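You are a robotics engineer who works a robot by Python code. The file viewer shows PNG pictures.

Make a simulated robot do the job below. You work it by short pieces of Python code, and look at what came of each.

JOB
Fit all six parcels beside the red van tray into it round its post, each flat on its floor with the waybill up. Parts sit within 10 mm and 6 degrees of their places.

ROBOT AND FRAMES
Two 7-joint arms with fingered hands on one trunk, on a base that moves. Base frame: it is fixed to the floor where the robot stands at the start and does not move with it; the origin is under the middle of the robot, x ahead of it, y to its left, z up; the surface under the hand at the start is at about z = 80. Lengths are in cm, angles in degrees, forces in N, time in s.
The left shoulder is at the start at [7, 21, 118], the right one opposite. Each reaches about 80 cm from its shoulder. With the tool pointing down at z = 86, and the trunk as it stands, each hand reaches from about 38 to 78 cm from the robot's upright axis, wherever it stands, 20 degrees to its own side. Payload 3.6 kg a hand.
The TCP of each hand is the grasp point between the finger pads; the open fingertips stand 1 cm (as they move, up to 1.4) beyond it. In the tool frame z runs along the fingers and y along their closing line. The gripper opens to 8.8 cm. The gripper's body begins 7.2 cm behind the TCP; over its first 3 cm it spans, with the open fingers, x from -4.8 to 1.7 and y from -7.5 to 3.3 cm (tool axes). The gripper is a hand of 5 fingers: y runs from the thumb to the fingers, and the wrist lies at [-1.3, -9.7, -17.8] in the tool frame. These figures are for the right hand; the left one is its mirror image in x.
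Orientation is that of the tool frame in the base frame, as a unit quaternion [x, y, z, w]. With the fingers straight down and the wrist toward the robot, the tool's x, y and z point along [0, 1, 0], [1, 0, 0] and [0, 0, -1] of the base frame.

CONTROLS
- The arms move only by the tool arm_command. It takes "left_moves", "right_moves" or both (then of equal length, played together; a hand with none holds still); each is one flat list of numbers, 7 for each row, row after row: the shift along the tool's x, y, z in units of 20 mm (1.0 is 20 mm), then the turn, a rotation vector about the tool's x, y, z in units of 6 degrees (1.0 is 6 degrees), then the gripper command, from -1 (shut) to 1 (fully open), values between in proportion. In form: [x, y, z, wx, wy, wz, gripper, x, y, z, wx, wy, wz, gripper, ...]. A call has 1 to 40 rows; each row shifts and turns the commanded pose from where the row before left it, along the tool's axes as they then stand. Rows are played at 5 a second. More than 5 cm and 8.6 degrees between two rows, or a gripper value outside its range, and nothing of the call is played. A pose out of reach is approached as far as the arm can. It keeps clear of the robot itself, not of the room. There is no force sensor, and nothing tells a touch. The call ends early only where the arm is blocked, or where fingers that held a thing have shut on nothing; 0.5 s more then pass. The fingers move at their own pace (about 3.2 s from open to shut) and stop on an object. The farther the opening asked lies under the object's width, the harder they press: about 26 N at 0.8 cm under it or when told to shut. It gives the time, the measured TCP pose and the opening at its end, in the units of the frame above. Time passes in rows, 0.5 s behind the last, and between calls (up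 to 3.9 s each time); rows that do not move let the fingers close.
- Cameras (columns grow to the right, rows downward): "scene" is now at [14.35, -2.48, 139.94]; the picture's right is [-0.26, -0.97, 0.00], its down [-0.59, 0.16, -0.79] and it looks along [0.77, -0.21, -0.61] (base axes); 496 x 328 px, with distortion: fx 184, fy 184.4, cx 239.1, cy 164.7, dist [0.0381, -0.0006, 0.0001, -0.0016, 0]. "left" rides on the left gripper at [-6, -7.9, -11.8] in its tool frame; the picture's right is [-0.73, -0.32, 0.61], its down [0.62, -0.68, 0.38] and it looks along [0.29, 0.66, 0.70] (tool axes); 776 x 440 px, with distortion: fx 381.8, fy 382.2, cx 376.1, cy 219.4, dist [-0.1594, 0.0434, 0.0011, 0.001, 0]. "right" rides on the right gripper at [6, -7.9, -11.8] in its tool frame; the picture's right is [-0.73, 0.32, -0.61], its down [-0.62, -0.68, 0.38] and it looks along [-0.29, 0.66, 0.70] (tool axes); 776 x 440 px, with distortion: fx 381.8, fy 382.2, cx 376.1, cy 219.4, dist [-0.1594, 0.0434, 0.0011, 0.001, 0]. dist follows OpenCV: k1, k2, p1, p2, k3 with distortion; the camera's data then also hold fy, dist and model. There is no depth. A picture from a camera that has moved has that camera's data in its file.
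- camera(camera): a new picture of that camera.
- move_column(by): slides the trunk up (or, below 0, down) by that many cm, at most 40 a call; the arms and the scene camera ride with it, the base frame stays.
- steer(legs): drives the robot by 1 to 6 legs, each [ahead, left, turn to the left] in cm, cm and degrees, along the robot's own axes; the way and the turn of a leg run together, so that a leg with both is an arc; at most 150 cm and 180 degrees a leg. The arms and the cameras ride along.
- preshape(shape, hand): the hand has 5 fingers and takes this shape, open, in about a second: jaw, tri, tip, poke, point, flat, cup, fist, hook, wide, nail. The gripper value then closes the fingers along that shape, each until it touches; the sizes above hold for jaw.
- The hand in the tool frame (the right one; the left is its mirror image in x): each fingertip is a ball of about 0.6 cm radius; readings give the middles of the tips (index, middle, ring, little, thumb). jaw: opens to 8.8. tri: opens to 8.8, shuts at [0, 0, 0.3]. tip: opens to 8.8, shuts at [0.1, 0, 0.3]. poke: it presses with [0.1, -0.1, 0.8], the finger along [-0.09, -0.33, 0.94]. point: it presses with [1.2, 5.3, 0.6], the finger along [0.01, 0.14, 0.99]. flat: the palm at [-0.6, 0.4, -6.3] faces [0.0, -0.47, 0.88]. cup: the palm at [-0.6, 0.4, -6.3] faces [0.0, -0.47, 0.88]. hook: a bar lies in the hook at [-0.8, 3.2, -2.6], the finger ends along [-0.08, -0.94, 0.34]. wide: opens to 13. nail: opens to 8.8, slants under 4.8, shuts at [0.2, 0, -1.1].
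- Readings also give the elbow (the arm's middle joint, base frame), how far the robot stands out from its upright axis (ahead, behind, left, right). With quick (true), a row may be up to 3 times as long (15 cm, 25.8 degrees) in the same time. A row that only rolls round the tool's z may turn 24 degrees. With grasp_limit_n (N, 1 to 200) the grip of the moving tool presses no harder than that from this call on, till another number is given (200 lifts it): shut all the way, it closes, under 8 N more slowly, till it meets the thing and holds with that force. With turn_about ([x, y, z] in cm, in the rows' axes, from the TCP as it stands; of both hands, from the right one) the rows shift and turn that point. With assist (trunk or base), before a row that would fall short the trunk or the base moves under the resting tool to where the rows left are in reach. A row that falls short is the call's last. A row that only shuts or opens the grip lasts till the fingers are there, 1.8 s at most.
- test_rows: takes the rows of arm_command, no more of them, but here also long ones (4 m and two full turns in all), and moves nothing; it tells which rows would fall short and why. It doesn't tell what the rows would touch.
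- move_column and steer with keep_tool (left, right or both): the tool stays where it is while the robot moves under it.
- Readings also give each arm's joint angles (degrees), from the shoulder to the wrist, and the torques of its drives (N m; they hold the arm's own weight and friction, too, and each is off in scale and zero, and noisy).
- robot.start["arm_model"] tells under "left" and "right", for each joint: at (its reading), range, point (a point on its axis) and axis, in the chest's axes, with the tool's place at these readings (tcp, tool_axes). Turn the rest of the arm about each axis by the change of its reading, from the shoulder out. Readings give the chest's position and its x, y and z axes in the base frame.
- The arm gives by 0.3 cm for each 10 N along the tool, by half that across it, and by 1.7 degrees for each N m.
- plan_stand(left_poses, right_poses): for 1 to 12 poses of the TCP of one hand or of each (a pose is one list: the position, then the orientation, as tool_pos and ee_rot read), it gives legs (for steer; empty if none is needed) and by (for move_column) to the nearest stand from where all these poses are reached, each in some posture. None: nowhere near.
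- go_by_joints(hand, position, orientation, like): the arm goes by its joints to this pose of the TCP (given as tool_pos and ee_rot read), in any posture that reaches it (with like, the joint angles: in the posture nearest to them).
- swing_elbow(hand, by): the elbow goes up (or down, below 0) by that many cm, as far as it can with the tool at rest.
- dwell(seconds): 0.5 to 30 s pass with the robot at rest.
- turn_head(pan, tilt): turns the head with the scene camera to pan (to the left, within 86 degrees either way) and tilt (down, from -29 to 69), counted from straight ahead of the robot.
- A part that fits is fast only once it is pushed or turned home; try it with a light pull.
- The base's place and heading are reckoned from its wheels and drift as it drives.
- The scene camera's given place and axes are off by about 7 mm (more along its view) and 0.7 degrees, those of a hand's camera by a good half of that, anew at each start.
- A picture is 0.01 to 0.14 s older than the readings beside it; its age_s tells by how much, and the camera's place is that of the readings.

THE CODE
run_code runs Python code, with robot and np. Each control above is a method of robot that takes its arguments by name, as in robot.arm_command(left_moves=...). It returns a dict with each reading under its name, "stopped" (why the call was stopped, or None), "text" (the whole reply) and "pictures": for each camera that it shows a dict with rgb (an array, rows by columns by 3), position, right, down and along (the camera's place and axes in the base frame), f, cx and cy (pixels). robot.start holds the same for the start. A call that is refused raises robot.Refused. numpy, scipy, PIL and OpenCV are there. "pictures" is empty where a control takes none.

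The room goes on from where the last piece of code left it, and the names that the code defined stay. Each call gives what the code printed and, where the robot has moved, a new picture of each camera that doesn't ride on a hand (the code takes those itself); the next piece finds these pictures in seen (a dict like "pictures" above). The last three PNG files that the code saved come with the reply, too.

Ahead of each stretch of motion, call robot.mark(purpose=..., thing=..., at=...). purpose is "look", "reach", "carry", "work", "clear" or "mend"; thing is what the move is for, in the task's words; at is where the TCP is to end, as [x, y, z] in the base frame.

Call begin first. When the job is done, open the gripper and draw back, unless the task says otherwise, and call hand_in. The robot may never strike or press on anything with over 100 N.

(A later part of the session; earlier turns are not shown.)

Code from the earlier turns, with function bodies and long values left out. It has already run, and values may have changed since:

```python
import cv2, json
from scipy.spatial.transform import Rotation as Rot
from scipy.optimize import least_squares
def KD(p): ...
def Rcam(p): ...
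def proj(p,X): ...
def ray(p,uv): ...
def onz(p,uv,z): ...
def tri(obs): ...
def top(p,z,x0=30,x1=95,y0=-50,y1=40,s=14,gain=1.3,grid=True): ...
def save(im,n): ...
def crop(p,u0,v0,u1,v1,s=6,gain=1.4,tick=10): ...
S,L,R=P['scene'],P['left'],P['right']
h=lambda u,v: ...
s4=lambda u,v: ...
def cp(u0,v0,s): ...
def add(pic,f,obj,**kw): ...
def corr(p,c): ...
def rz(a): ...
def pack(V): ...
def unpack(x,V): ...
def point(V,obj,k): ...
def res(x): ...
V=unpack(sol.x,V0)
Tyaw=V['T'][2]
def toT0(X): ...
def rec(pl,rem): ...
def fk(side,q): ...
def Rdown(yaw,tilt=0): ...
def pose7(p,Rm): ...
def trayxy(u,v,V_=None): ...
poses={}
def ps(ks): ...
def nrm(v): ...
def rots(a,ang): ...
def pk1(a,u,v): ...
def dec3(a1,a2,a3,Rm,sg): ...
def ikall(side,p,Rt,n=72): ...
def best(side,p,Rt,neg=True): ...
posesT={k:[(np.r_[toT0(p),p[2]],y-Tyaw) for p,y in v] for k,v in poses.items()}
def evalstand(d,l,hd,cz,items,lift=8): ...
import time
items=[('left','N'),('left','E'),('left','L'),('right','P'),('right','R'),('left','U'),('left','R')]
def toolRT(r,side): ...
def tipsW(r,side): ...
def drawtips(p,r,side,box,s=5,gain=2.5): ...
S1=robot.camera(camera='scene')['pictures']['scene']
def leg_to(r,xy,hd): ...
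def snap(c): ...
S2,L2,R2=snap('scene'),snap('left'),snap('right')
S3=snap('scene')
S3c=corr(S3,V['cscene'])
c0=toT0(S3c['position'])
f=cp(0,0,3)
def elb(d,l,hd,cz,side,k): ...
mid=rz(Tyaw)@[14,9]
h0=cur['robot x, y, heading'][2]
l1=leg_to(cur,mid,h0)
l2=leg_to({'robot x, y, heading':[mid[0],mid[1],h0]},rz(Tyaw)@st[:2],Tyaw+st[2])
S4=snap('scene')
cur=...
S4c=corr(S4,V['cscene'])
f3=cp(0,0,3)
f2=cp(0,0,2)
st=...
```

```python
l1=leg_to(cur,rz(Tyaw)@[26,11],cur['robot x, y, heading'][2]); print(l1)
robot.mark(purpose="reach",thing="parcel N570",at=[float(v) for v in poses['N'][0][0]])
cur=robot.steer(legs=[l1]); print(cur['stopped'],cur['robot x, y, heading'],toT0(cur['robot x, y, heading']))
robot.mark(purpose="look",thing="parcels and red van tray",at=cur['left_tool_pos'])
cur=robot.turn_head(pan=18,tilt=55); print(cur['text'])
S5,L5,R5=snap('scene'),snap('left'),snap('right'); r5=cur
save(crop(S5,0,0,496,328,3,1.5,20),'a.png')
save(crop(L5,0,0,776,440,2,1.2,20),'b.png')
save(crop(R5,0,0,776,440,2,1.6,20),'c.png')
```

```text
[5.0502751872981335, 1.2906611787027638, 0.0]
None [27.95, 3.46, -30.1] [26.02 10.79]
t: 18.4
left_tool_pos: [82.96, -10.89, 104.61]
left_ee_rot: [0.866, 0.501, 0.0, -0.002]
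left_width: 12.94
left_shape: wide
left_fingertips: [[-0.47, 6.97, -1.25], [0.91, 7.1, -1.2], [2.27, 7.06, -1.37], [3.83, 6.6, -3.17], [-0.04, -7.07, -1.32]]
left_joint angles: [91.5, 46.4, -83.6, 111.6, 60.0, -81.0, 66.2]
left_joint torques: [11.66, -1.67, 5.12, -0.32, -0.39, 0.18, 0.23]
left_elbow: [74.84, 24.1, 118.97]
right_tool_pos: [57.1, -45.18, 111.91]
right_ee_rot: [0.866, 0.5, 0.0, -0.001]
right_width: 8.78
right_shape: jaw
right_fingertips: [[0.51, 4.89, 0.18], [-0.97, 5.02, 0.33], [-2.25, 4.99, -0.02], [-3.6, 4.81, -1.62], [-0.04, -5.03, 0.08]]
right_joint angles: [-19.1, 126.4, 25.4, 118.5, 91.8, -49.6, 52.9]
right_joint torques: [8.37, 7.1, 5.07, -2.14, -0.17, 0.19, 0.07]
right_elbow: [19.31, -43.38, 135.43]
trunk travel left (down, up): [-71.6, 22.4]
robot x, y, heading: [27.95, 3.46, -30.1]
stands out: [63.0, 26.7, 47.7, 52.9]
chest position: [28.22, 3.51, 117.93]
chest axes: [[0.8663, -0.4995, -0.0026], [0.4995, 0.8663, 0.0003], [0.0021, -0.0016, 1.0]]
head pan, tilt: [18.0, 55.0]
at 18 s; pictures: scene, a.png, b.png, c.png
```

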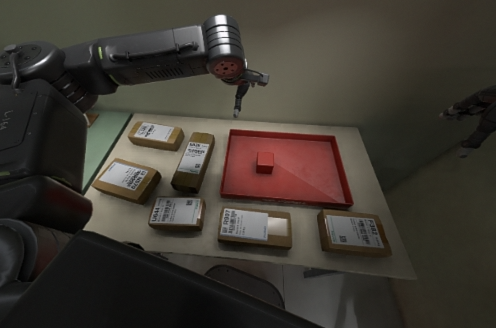

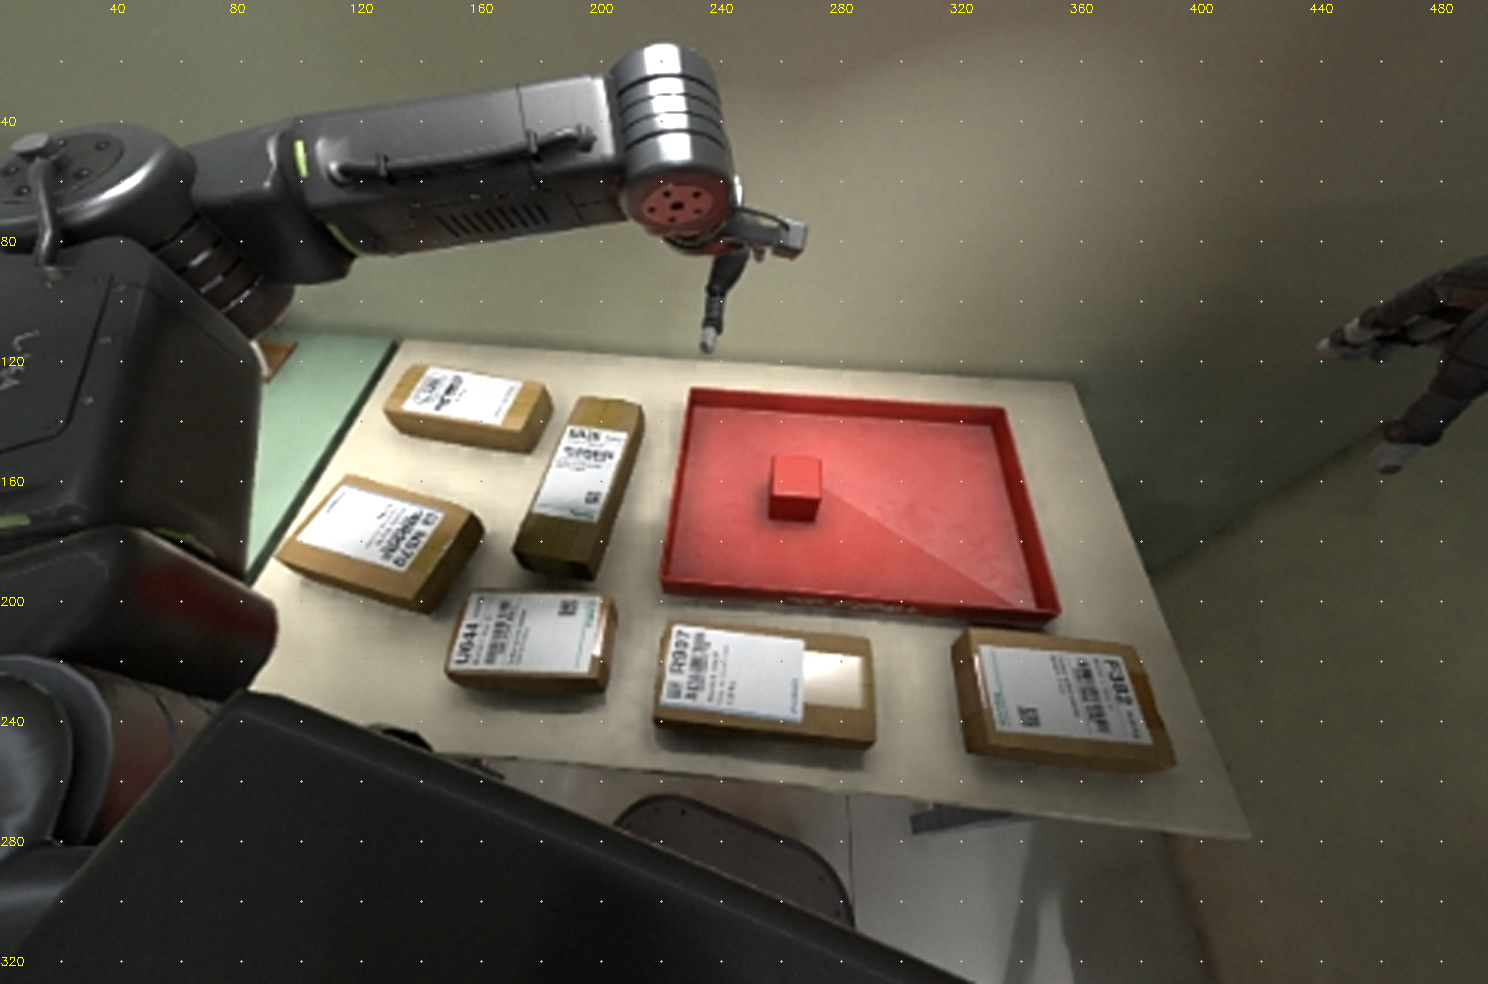

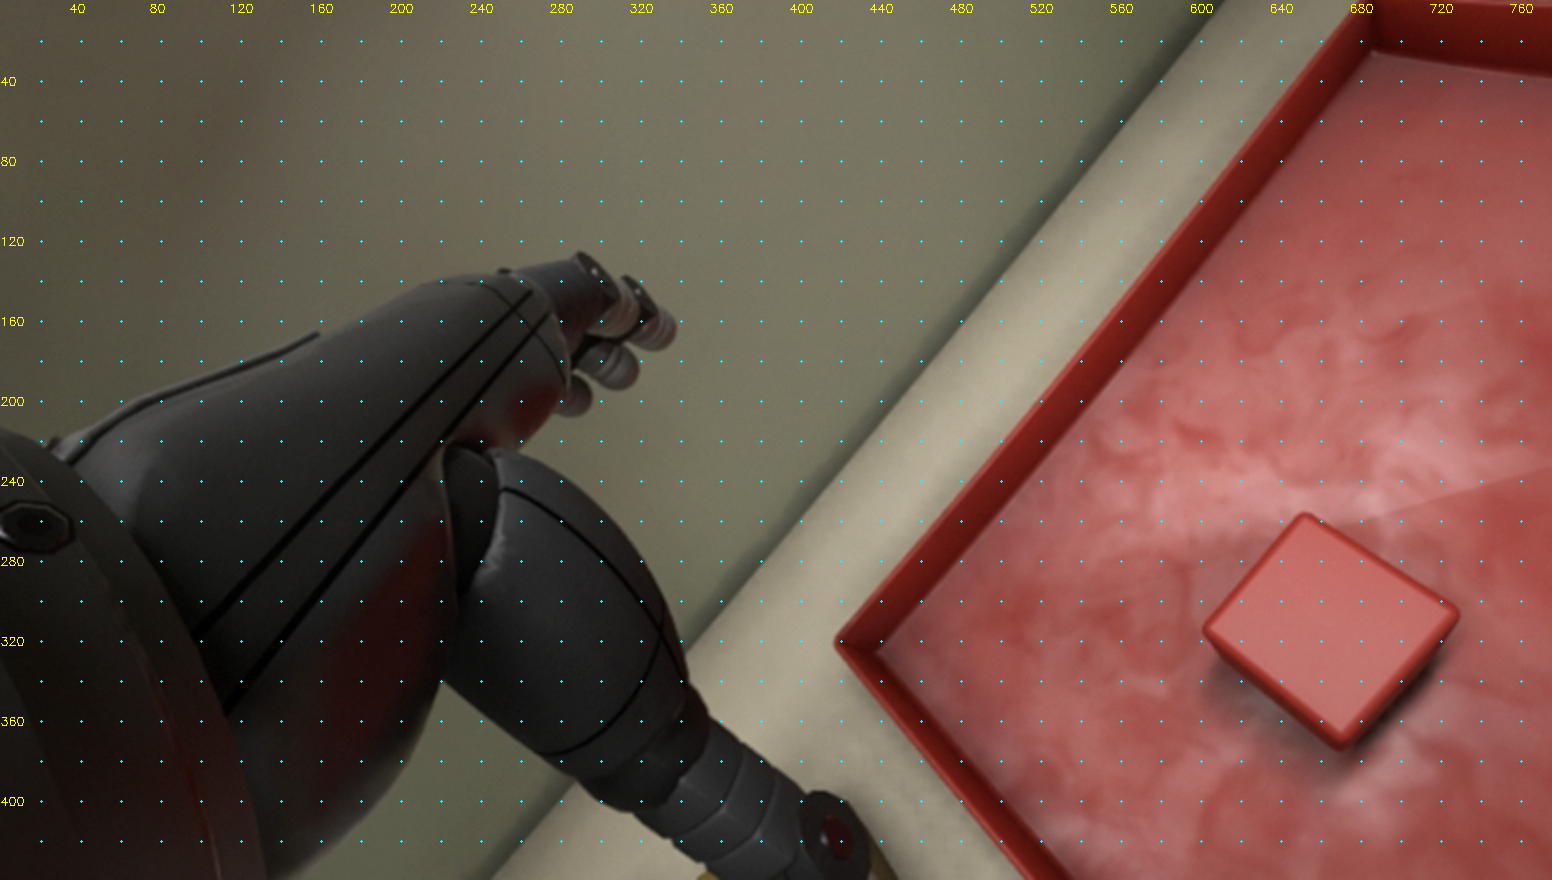

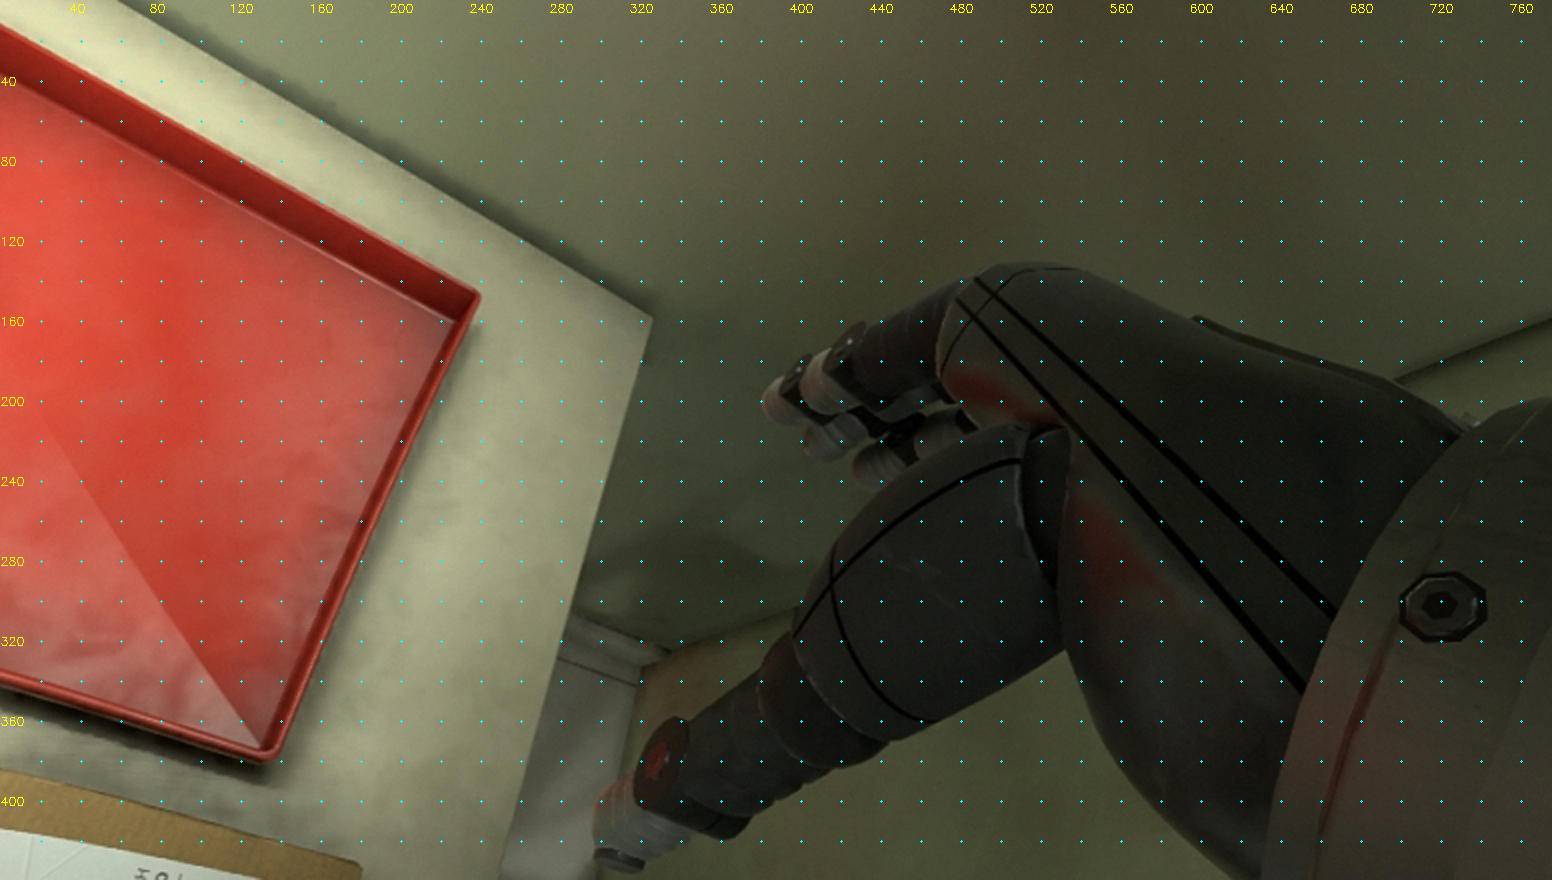

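```python
M={'z0':np.array(V['z0']),'fl':np.array(V['fl']),'wall':np.array(V['wall'])}
for k in 'LENURP': M['sh'+k]=np.r_[V[k][3:6],V['lab'+k]]; M[k+'0']=V[k][:3].copy()
M['shL'][1]=18.1
M['shT']=V['T'][3:6].copy(); M['T0']=V['T'][:3].copy()
M['shpost']=np.r_[V['post'][3:6],rz(-V['T'][2])@(V['post'][:2]-V['T'][:2])]
for c in ['scene','left','right']: M['c'+c]=V['c'+c].copy()
PRI={'cscene':[.4,.4,.7,.5,.5,.5],'cleft':[.2,.2,.3,.3,.3,.3],'cright':[.2,.2,.3,.3,.3,.3]}
for s_ in ('stA','stB','stC'): M[s_]=np.zeros(3); PRI[s_]=[1,1,1]
STATE={k:k+'0' for k in 'LENURPT'}
PX={}
def addpic(n,p,cam,stand,state=None):
    PX[n]=dict(p=p,cam=cam,stand=stand,objs=dict(state or STATE),ed=[]); M['j'+n]=np.zeros(6); PRI['j'+n]=[.08,.08,.08,.1,.1,.1]
def camof(n,M):
    P_=PX[n]; q=corr(P_['p'],M['c'+P_['cam']]+M['j'+n]); s=M[P_['stand']]
    Rm=np.eye(3);Rm[:2,:2]=rz(s[2]); q['position']=Rm@q['position']+[s[0],s[1],0]
    for a in('right','down','along'): q[a]=Rm@q[a]
    return q
def frame(M,var):
    v=M[var]; Rm=np.eye(3)
    if len(v)==3:
        Rm[:2,:2]=rz(v[2]); return np.array([v[0],v[1],M['z0'][0]+(M['fl'][0] if var[1]=='t' else 0)]),Rm
    return v[:3],Rot.from_euler('xyz',v[3:],degrees=True).as_matrix()
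SG=np.array([[1,1],[-1,1],[-1,-1],[1,-1.]])  # fl,nl,nr,fr
def corners(M,k,var):
    o,Rm=frame(M,var); s=M['sh'+k]; xy=SG*s[:2]/2; col=lambda xy,z:np.c_[xy,np.full(4,z)]
    if k=='T':
        xi=SG*(s[:2]/2-M['wall'][0]); C=[col(xy,s[2]),col(xy,0),col(xi,s[2]),col(xi,M['fl'][0])]
    elif k=='post': C=[col(xy+s[3:5],s[2]),col(xy+s[3:5],M['fl'][0])]
    else: C=[col(xy,s[2]),col(xy,0),col(s[3:5]+(SG*s[6:8]/2)@rz(s[5]).T,s[2]+.03)]
    return np.concatenate(C)@Rm.T+o
def allc(M,objs):
    d={k:corners(M,k,v) for k,v in objs.items()}; d['post']=corners(M,'post',objs['T']); return d
def solids(M,objs):
    out=[]
    for k,v in objs.items():
        o,Rm=frame(M,v); s=M['sh'+k]; a,b,hh=s[0]/2,s[1]/2,s[2]
        if k!='T': out.append((o,Rm,[-a,-b,0],[a,b,hh]))
        else:
            w=M['wall'][0]; q=M['shpost']
            out+=[(o,Rm,lo,hi) for lo,hi in [([-a,-b,0],[-a+w,b,hh]),([a-w,-b,0],[a,b,hh]),([-a,-b,0],[a,-b+w,hh]),([-a,b-w,0],[a,b,hh]),([-a,-b,0],[a,b,M['fl'][0]]),([q[3]-q[0]/2,q[4]-q[1]/2,0],[q[3]+q[0]/2,q[4]+q[1]/2,q[2]])]]
    return out
def visible(X,C,sol):
    ok=np.ones(len(X),bool)
    for o,Rm,lo,hi in sol:
        x=(X-o)@Rm; d=(C-o)@Rm-x; d[np.abs(d)<1e-9]=1e-9
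        t1=(np.array(lo)+.01-x)/d;t2=(np.array(hi)-.01-x)/d
        tn=np.minimum(t1,t2).max(1);tf=np.maximum(t1,t2).min(1); ok&=~((tn<tf)&(tf>0)&(tn<1))
    return ok
ring=lambda o:[(o+i,o+(i+1)%4) for i in range(4)]
def edges(k):
    if k=='T': return [(a,b,'rim') for a,b in ring(0)]+[(a,b,'tb') for a,b in ring(4)+[(i,i+4) for i in range(4)]]+[(a,b,'fl') for a,b in ring(12)]
    e=[(a,b,'box') for a,b in ring(0)+ring(4)+[(i,i+4) for i in range(4)]]
    return e if k=='post' else e+[(a,b,'lab') for a,b in ring(8)]
def measure(n,w):
    P_=PX[n];q=camof(n,M);C=allc(M,P_['objs']);sol=solids(M,P_['objs']);img=P_['p']['rgb'].astype(np.float32);Hh,Ww=img.shape[:2];P_['ed']=[]
    off=np.arange(-w-2,w+2.01,.25)
    for k in C:
        for a,b,ty in edges(k):
            Ln=np.linalg.norm(C[k][a]-C[k][b]); m=max(4,int(Ln/.4)); t=np.linspace(.6/Ln,1-.6/Ln,m)[:,None]
            X=C[k][a]*(1-t)+C[k][b]*t; uv=proj(q,X); tg=nrm(proj(q,X+(C[k][b]-C[k][a])*.01)-uv+1e-9); nn=np.c_[-tg[:,1],tg[:,0]]
            cz=nrm(X-q['position'])@q['along']
            ok=visible(X,q['position'],sol)&(uv[:,0]>w+3)&(uv[:,0]<Ww-w-4)&(uv[:,1]>w+3)&(uv[:,1]<Hh-w-4)&(cz>.5)
            if ok.sum()<3: continue
            uv,nn,X=uv[ok],nn[ok],X[ok]
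            if ty=='lab':
                cen=C[k][8:12].mean(0); nn*=np.sign(((uv-proj(q,X+(cen-X)*.05))*nn).sum(1))[:,None]
            g=(uv[:,None]+off[None,:,None]*nn[:,None]).astype(np.float32)
            pr=cv2.remap(img,g[...,0],g[...,1],cv2.INTER_CUBIC)
            gr=pr[:,4:]-pr[:,:-4]; o2=off[2:-2]
            sc=-gr[...,2] if ty=='lab' else np.linalg.norm(gr,axis=2)
            i=np.argmax(sc*np.exp(-.5*(o2/(w*.8))**2)*(np.abs(o2)<=w),1); pts=[]
            for j,ii in enumerate(i):
                while 0<ii<len(o2)-1 and max(sc[j,ii-1],sc[j,ii+1])>sc[j,ii]: ii+=1 if sc[j,ii+1]>sc[j,ii-1] else -1
                if abs(o2[ii])>w or sc[j,ii]<(12 if ty=='lab' else 9): continue
                c1,c2=pr[j,max(ii+2-7,0)],pr[j,min(ii+2+7,len(off)-1)]
                hand=lambda c:c.max()<55 and c[0]<1.22*c[2]+3
                red=lambda c:c[0]>1.55*c[1]
                if hand(c1) or hand(c2): continue
                if ty=='lab' and not(c1[2]>65 and c1[2]>.75*c1[0] and c2[0]>1.2*c2[2]): continue
                if ty in('rim','tb') and red(c1)==red(c2): continue
                if (ty=='fl' or k=='post') and not(red(c1) or red(c2)): continue
                if ty=='box' and k!='post' and not any(c[0]>1.4*c[2] and c[1]>1.15*c[2] for c in(c1,c2)): continue
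                lo,hi=max(ii-3,0),min(ii+4,len(o2)); ww=np.maximum(sc[j,lo:hi]-.6*sc[j,ii],0)
                pts.append(uv[j]+nn[j]*(ww@o2[lo:hi])/ww.sum())
            if len(pts)>=4:
                pts=np.array(pts); rc=ray(q,pts)@Rcam(q).T
                dist=np.linalg.norm(X.mean(0)-q['position'])
                sg=np.hypot({'lab':.15,'rim':.2,'tb':.3,'fl':.4,'box':.3}[ty],{'lab':.015,'rim':.03,'tb':.05,'fl':.05,'box':.07}[ty]*q['f']/dist)
                P_['ed'].append((k,a,b,ty,pts,rc,sg,np.sqrt(3/max(len(pts),8))))
def eres(M,n,raw=False):
    P_=PX[n];q=camof(n,M);C=allc(M,P_['objs']);Rm=Rcam(q);out=[]
    C={k:(v-q['position'])@Rm.T for k,v in C.items()}
    if not P_['ed']: return []
    N_=nrm(np.cross([C[e[0]][e[1]] for e in P_['ed']],[C[e[0]][e[2]] for e in P_['ed']]))
    for e,nv in zip(P_['ed'],N_):
        r=e[5]@nv*q['f']
        if raw: out.append(r); continue
        r=r/e[6]; out.append(np.sign(r)*np.sqrt(4*np.log1p(r*r/4))*e[7])
    return out
def fit(names,free,ws=(4,2.5,2),extra=None):
    free=list(free)+['j'+n for n in names]
    for w in ws:
        for n in names: measure(n,w if PX[n]['cam']!='scene' else max(1.25,w*.6))
        F={k:M[k] for k in free}
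        def rs(x):
            Mx=dict(M);Mx.update(unpack(x,F)); r=[]
            for n in names: r+=eres(Mx,n)
            r+=[Mx[k]/PRI[k] for k in free if k in PRI]
            if extra: r.append(np.array(extra(Mx)))
            return np.concatenate(r)
        s=least_squares(rs,pack(F),max_nfev=12); M.update(unpack(s.x,F))
    try: sd=unpack(np.sqrt(np.diag(np.linalg.inv(s.jac.T@s.jac+1e-6*np.eye(len(s.x))))),F)
    except Exception: sd=None
    return sd
def show(n,s=2,box=None,gain=1.4,dots=True):
    P_=PX[n];q=camof(n,M);C=allc(M,P_['objs']);sol=solids(M,P_['objs']);im=P_['p']['rgb'];box=box or (0,0,im.shape[1],im.shape[0])
    im=np.clip(cv2.resize(im[box[1]:box[3],box[0]:box[2]],None,fx=s,fy=s,interpolation=cv2.INTER_CUBIC)*gain,0,255).astype(np.uint8)
    px=lambda u:tuple(int(v) for v in (u-box[:2]+.5)*s)
    for k in C:
        for a,b,ty in edges(k)+([(a,b,'') for a,b in ring(8)] if k=='T' else []):
            t=np.linspace(0,1,int(np.linalg.norm(C[k][a]-C[k][b])*3))[:,None];X=C[k][a]*(1-t)+C[k][b]*t
            X=X[visible(X,q['position'],sol)&(nrm(X-q['position'])@q['along']>.5)]
            for u in proj(q,X): cv2.circle(im,px(u),1,(0,255,255),-1)
    if dots:
        for e in P_['ed']:
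            for u in e[4]: cv2.circle(im,px(u),1,(255,0,255),-1)
    return im
for n,p,c,s_ in [('S0',S,'scene','stA'),('L0',L,'left','stA'),('R0',R,'right','stA'),('S1',S1,'scene','stA'),('S2',S2,'scene','stB'),('L2',L2,'left','stB'),('R2',R2,'right','stB'),('S5',S5,'scene','stC'),('L5',L5,'left','stC'),('R5',R5,'right','stC')]: addpic(n,p,c,s_)
t=time.time()
fit(['S2','L2','R2','S5','L5','R5'],['stB','stC'],ws=(8,5,3)); print(M['stB'],M['stC'],time.time()-t)
save(show('S5',4,(80,100,420,280)),'a.png');save(show('L5'),'b.png');save(show('L2'),'c.png')
```

```text
[-0.01 -0.12  0.07] [-0.31 -0.29  0.61] 7.596985578536987
at 18 s; pictures: a.png, b.png, c.png
```

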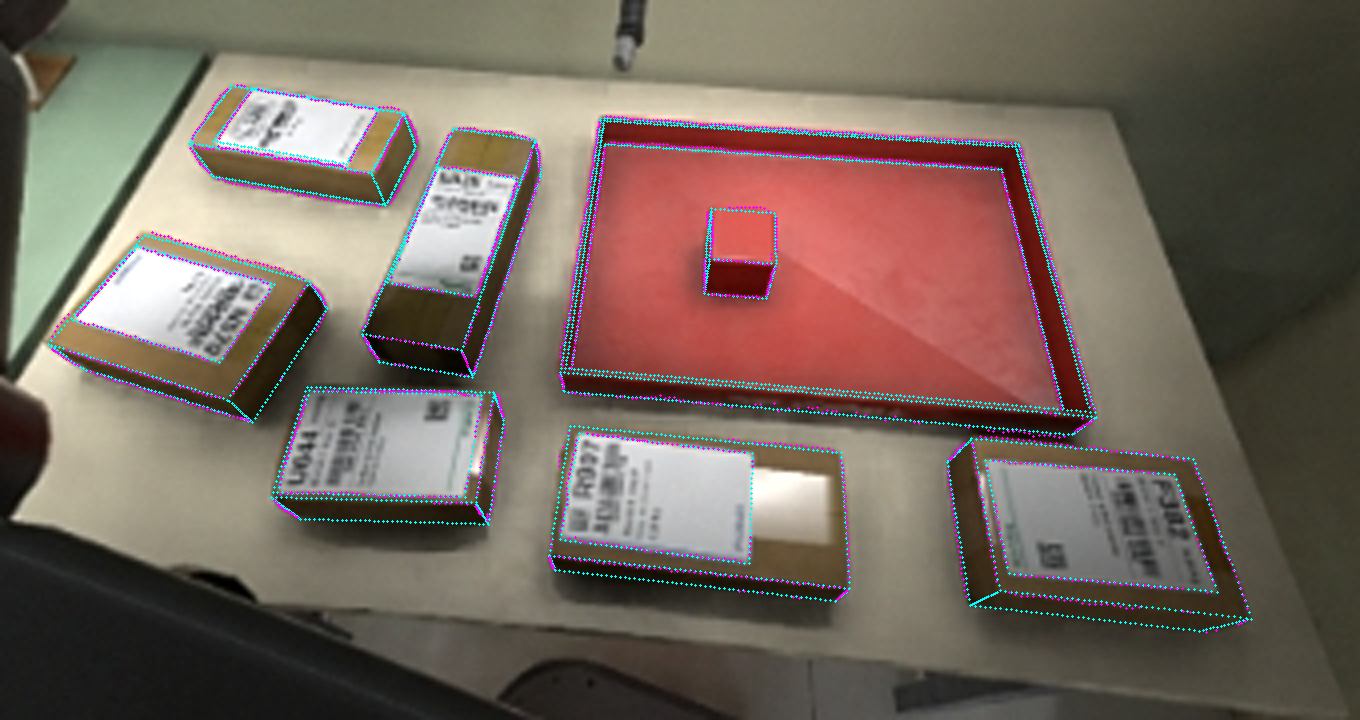

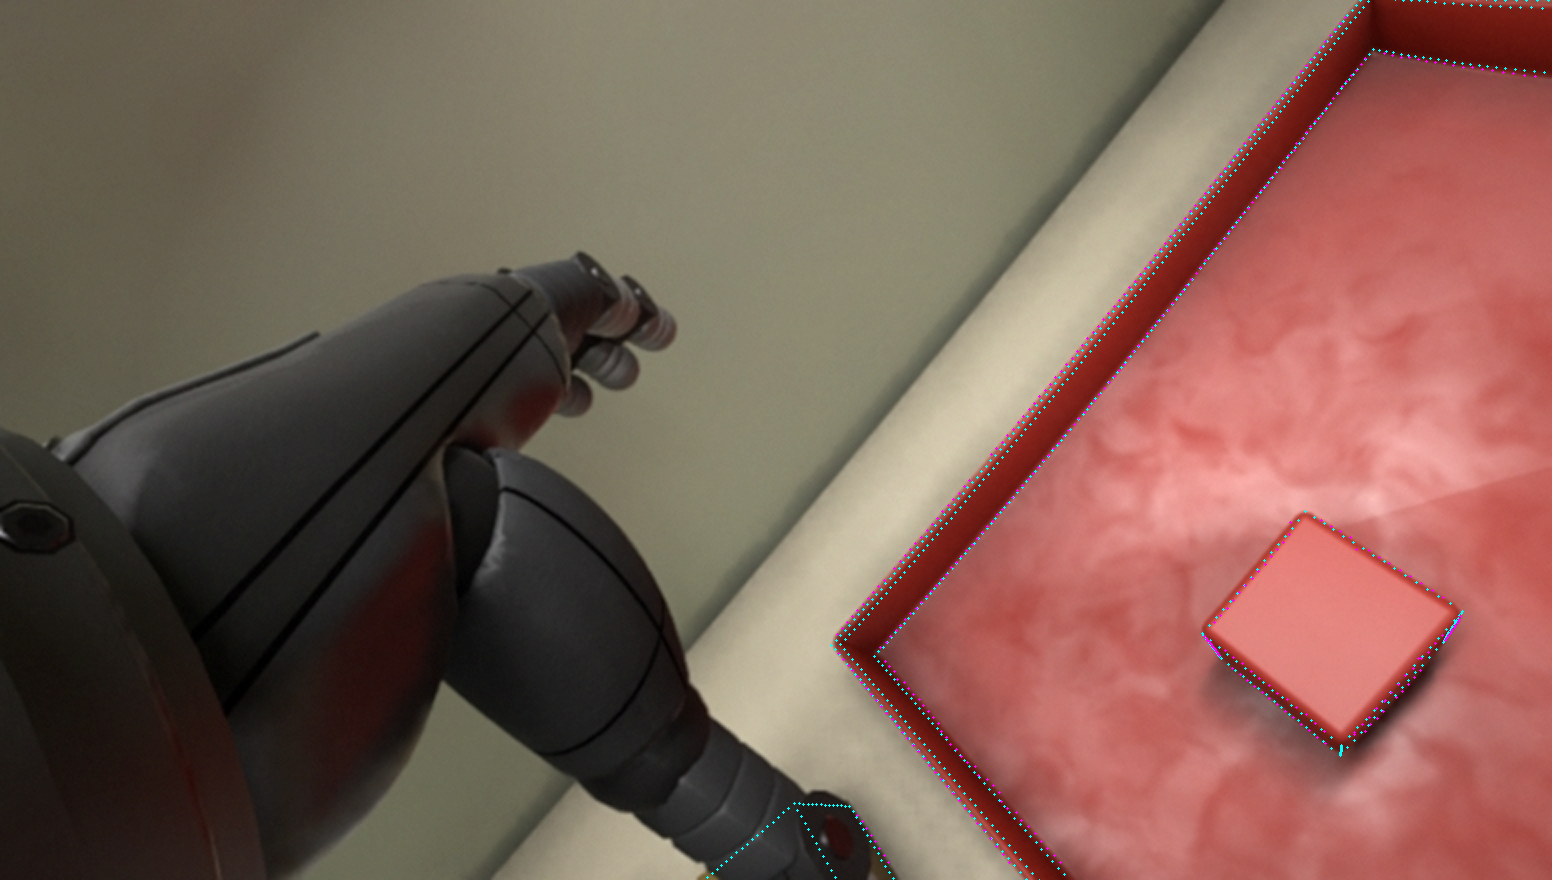

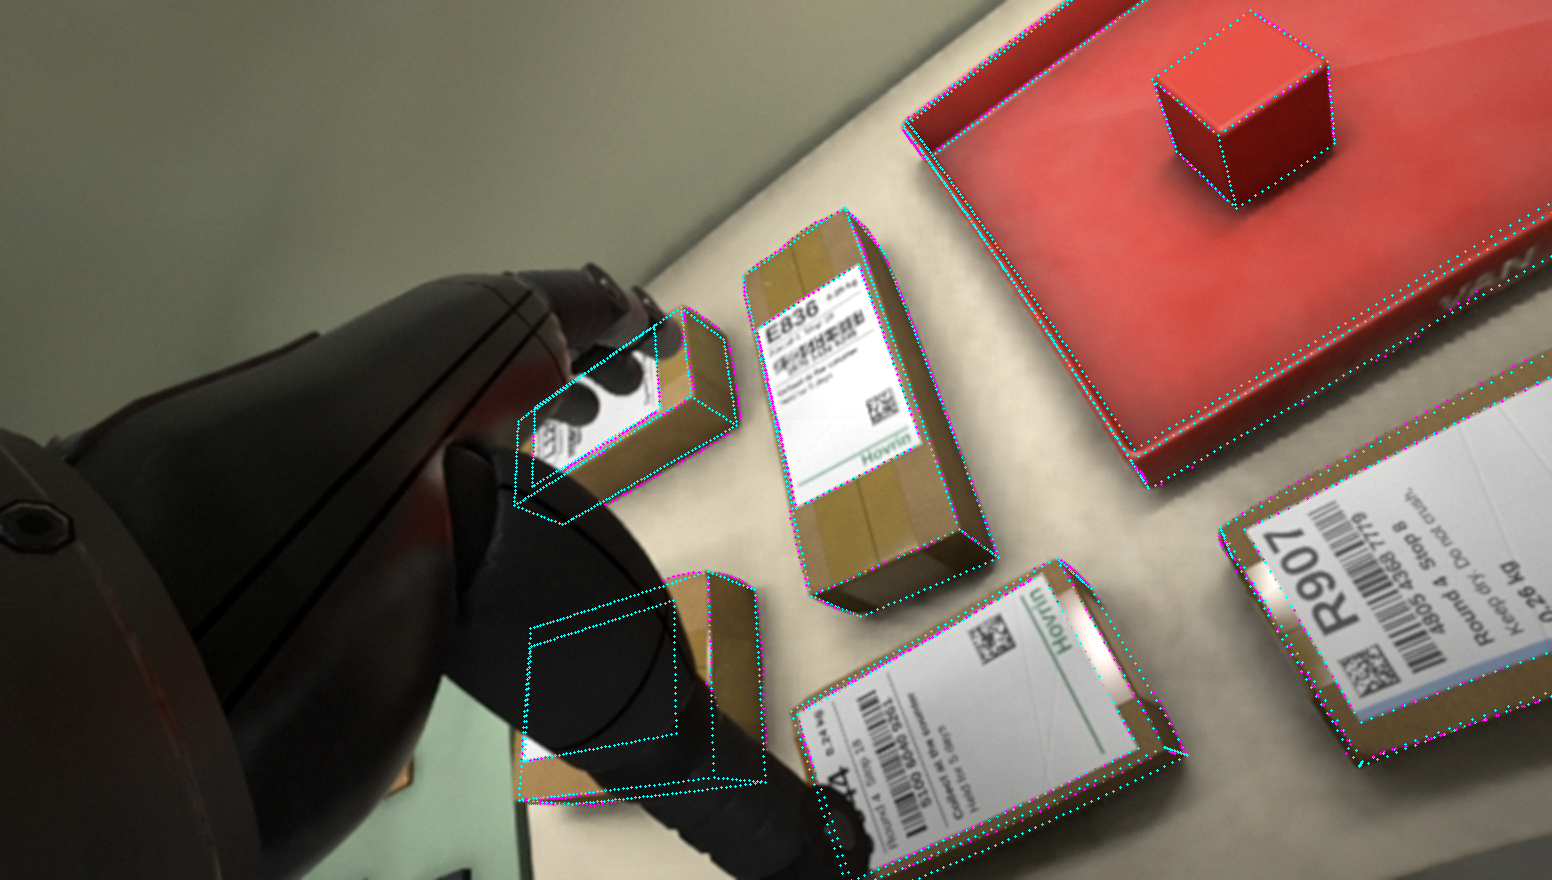

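```python
def fit(names,free,ws=(4,2.5,2),extra=None,nfev=6):
    free=list(free)+['j'+n for n in names]
    for w in ws:
        for n in names: measure(n,w if PX[n]['cam']!='scene' else max(1.25,w*.6))
        F={k:M[k] for k in free}; owner=[k for k in F for _ in F[k]]
        def dep(n,k):
            P_=PX[n]
            if k[0]=='j': return k=='j'+n
            if k[0]=='c': return k=='c'+P_['cam']
            if k[:2]=='st': return k==P_['stand']
            seen_={e[0] for e in P_['ed']}
            if k[:2]=='sh': return k[2:] in seen_
            if k[0] in 'LENURP': return k[0] in seen_ and P_['objs'].get(k[0])==k
            return True
        def parts(x,k=None,base=None):
            Mx=dict(M);Mx.update(unpack(x,F)); r=[]
            for i,n in enumerate(names): r.append(np.concatenate(eres(Mx,n)+[[]]) if k is None or dep(n,k) else base[i])
            r.append(np.concatenate([Mx[k_]/PRI[k_] for k_ in free if k_ in PRI]+([np.array(extra(Mx))] if extra else [])))
            return r
        def jac(x):
            b=parts(x);b0=np.concatenate(b);J=np.zeros((len(b0),len(x)))
            for i in range(len(x)):
                y=x.copy();y[i]+=1e-5;J[:,i]=(np.concatenate(parts(y,owner[i],b))-b0)/1e-5
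            return J
        s=least_squares(lambda x:np.concatenate(parts(x)),pack(F),jac=jac,max_nfev=nfev); M.update(unpack(s.x,F))
    return unpack(np.sqrt(np.diag(np.linalg.inv(s.jac.T@s.jac+1e-6*np.eye(len(s.x))))),F)
def ex_all(Mx):
    r=[]
    for k in 'LENURP': r+=list((np.sort(Mx['sh'+k][6:8])-[7.6,13.0])/.1)
    return r+[(Mx['shpost'][0]-Mx['shpost'][1])/.2]
ALLF=['z0','fl','wall','shT','T0','shpost','cscene','cleft','cright','stB','stC']+['sh'+k for k in 'LENURP']+[k+'0' for k in 'LENURP']
t=time.time(); sd=fit(list(PX),ALLF,ws=(2.5,2),extra=ex_all); print(time.time()-t)
for k in sd: print(k,M[k],'  +-',sd[k] if k[0]!='j' else '')
```

```text
10.41732907295227
z0 [80.3]   +- [0.21]
fl [0.69]   +- [0.05]
wall [0.62]   +- [0.03]
shT [28.47 41.53  3.83]   +- [0.08 0.11 0.05]
T0 [ 74.32 -23.46 -15.39]   +- [0.19 0.18 0.17]
shpost [ 5.47  5.66  6.21 -1.21  6.47]   +- [0.04 0.03 0.05 0.03 0.02]
cscene [ 0.27 -0.36 -0.27 -0.67 -0.08 -1.  ]   +- [0.13 0.13 0.17 0.08 0.11 0.13]
cleft [ 0.02  0.02 -0.18 -0.16  0.69 -0.08]   +- [0.14 0.13 0.17 0.12 0.1  0.13]
cright [ 0.03  0.11 -0.04 -0.15  0.02 -0.2 ]   +- [0.12 0.13 0.18 0.12 0.11 0.13]
stB [-0.09 -0.06  0.08]   +- [0.07 0.09 0.08]
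stC [-0.37 -0.32  0.64]   +- [0.11 0.13 0.08]
shL [ 8.17 18.35  5.21  0.01  0.13 -0.07  7.64 13.05]   +- [0.06 0.08 0.04 0.04 0.03 0.35 0.04 0.04]
shE [23.22  8.32  5.02 -0.11  0.07  0.18 13.08  7.62]   +- [0.08 0.04 0.04 0.03 0.02 0.13 0.04 0.02]
shN [11.4  16.13  4.71  0.55  0.99  0.89  7.55 13.03]   +- [0.05 0.08 0.05 0.02 0.04 0.2  0.04 0.05]
shU [ 8.19 13.96  5.59  0.18  0.4  -0.06  7.62 12.96]   +- [0.04 0.05 0.05 0.02 0.02 0.19 0.02 0.04]
shR [ 9.43 20.29  4.76  0.12  2.92 -1.32  7.57 12.96]   +- [0.04 0.06 0.04 0.01 0.02 0.12 0.02 0.04]
shP [10.52 15.41  5.44 -0.11  0.47  1.62  7.6  13.01]   +- [0.04 0.06 0.06 0.02 0.02 0.18 0.02 0.04]
L0 [ 95.59  21.59 -21.7 ]   +- [0.24 0.23 0.32]
E0 [ 81.08   7.42 -20.65]   +- [0.2  0.19 0.18]
N0 [ 76.66  29.5  -28.21]   +- [0.21 0.2  0.22]
U0 [ 61.83  13.   -12.47]   +- [0.17 0.16 0.23]
R0 [ 53.96  -8.33 -16.09]   +- [0.15 0.14 0.19]
P0 [ 47.7  -34.83 -15.94]   +- [0.16 0.16 0.22]
jS0 [-0.04  0.01 -0.04 -0.02 -0.02 -0.05]   +- 
jL0 [ 0.01 -0.01  0.02 -0.01 -0.01 -0.04]   +- 
jR0 [-0.    0.02 -0.01 -0.07 -0.01 -0.02]   +- 
jS1 [ 0.04  0.    0.05 -0.01  0.03  0.01]   +- 
jS2 [ 0.02 -0.02  0.04 -0.    0.   -0.02]   +- 
jL2 [ 0.01  0.01 -0.03 -0.01  0.07  0.05]   +- 
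jR2 [ 0.01 -0.01 -0.04  0.08 -0.01  0.01]   +- 
jS5 [-0.01 -0.   -0.06  0.   -0.02  0.02]   +- 
jL5 [-0.03  0.   -0.    0.    0.01 -0.02]   +- 
jR5 [ 0.    0.01  0.05 -0.03  0.02 -0.01]   +-
at 18 s; pictures: none, as the robot has not moved
```

```python
save(np.hstack([show('R5',7,(60,310,160,400),dots=False),crop(R5,60,310,160,400,7)]),'a.png')
save(np.hstack([show('L5',5,(590,245,745,390)),crop(L5,590,245,745,390,5)]),'b.png')
save(show('R2',6,(90,280,320,440),gain=1.8),'c.png')
def report(n,ks=None):
    for e,r in zip(PX[n]['ed'],eres(M,n,True)):
        if ks is None or e[0] in ks: print(n,e[:4],len(r),'%.2f %.2f'%(np.median(r),r.std()))
for n in ['L5','R5','R2','L2']: report(n,['T','post'])
```

```text
L5 ('T', 0, 1, 'rim') 33 0.16 0.17
L5 ('T', 3, 0, 'rim') 101 0.16 0.15
L5 ('T', 12, 13, 'fl') 33 -0.90 0.26
L5 ('T', 14, 15, 'fl') 17 -0.24 0.08
L5 ('T', 15, 12, 'fl') 100 0.15 0.24
L5 ('post', 0, 1, 'box') 12 -0.31 0.12
L5 ('post', 1, 2, 'box') 14 -0.23 0.33
L5 ('post', 2, 3, 'box') 13 -0.23 0.10
L5 ('post', 3, 0, 'box') 14 -0.58 0.15
L5 ('post', 4, 5, 'box') 13 0.17 0.05
L5 ('post', 5, 6, 'box') 13 0.50 0.53
L5 ('post', 0, 4, 'box') 13 -0.17 0.11
L5 ('post', 2, 6, 'box') 13 -0.05 0.29
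R5 ('T', 2, 3, 'rim') 71 -0.09 0.32
R5 ('T', 3, 0, 'rim') 71 0.06 0.47
R5 ('T', 2, 6, 'tb') 9 0.20 0.19
R5 ('T', 14, 15, 'fl') 68 0.24 0.13
R5 ('T', 15, 12, 'fl') 69 -0.25 0.31
R2 ('T', 0, 1, 'rim') 56 0.34 0.14
R2 ('T', 2, 3, 'rim') 67 0.69 0.27
R2 ('T', 3, 0, 'rim') 99 -0.12 0.21
R2 ('T', 5, 6, 'tb') 27 0.97 1.08
R2 ('T', 2, 6, 'tb') 9 0.87 0.28
R2 ('T', 12, 13, 'fl') 66 -0.37 0.25
R2 ('T', 14, 15, 'fl') 66 -0.17 0.09
R2 ('T', 15, 12, 'fl') 100 0.06 0.13
R2 ('post', 0, 1, 'box') 13 0.07 0.09
R2 ('post', 1, 2, 'box') 14 0.38 0.10
R2 ('post', 2, 3, 'box') 13 -0.00 0.08
R2 ('post', 5, 6, 'box') 14 0.14 0.10
R2 ('post', 6, 7, 'box') 13 0.21 0.11
R2 ('post', 1, 5, 'box') 13 -0.93 0.08
R2 ('post', 3, 7, 'box') 13 -0.06 0.06
L2 ('T', 0, 1, 'rim') 71 0.46 0.45
L2 ('T', 3, 0, 'rim') 29 -0.14 0.27
L2 ('T', 4, 5, 'tb') 70 0.41 0.48
L2 ('T', 5, 6, 'tb') 5 0.77 0.15
L2 ('T', 0, 4, 'tb') 9 0.13 0.03
L2 ('T', 1, 5, 'tb') 4 -0.56 0.62
L2 ('T', 15, 12, 'fl') 38 0.41 0.07
L2 ('post', 0, 1, 'box') 13 -0.15 0.17
L2 ('post', 1, 2, 'box') 14 -0.19 0.36
L2 ('post', 2, 3, 'box') 13 0.15 0.06
L2 ('post', 4, 5, 'box') 11 0.01 0.12
L2 ('post', 0, 4, 'box') 13 -0.06 0.05
L2 ('post', 2, 6, 'box') 13 1.02 0.07
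at 18 s; pictures: a.png, b.png, c.png
```

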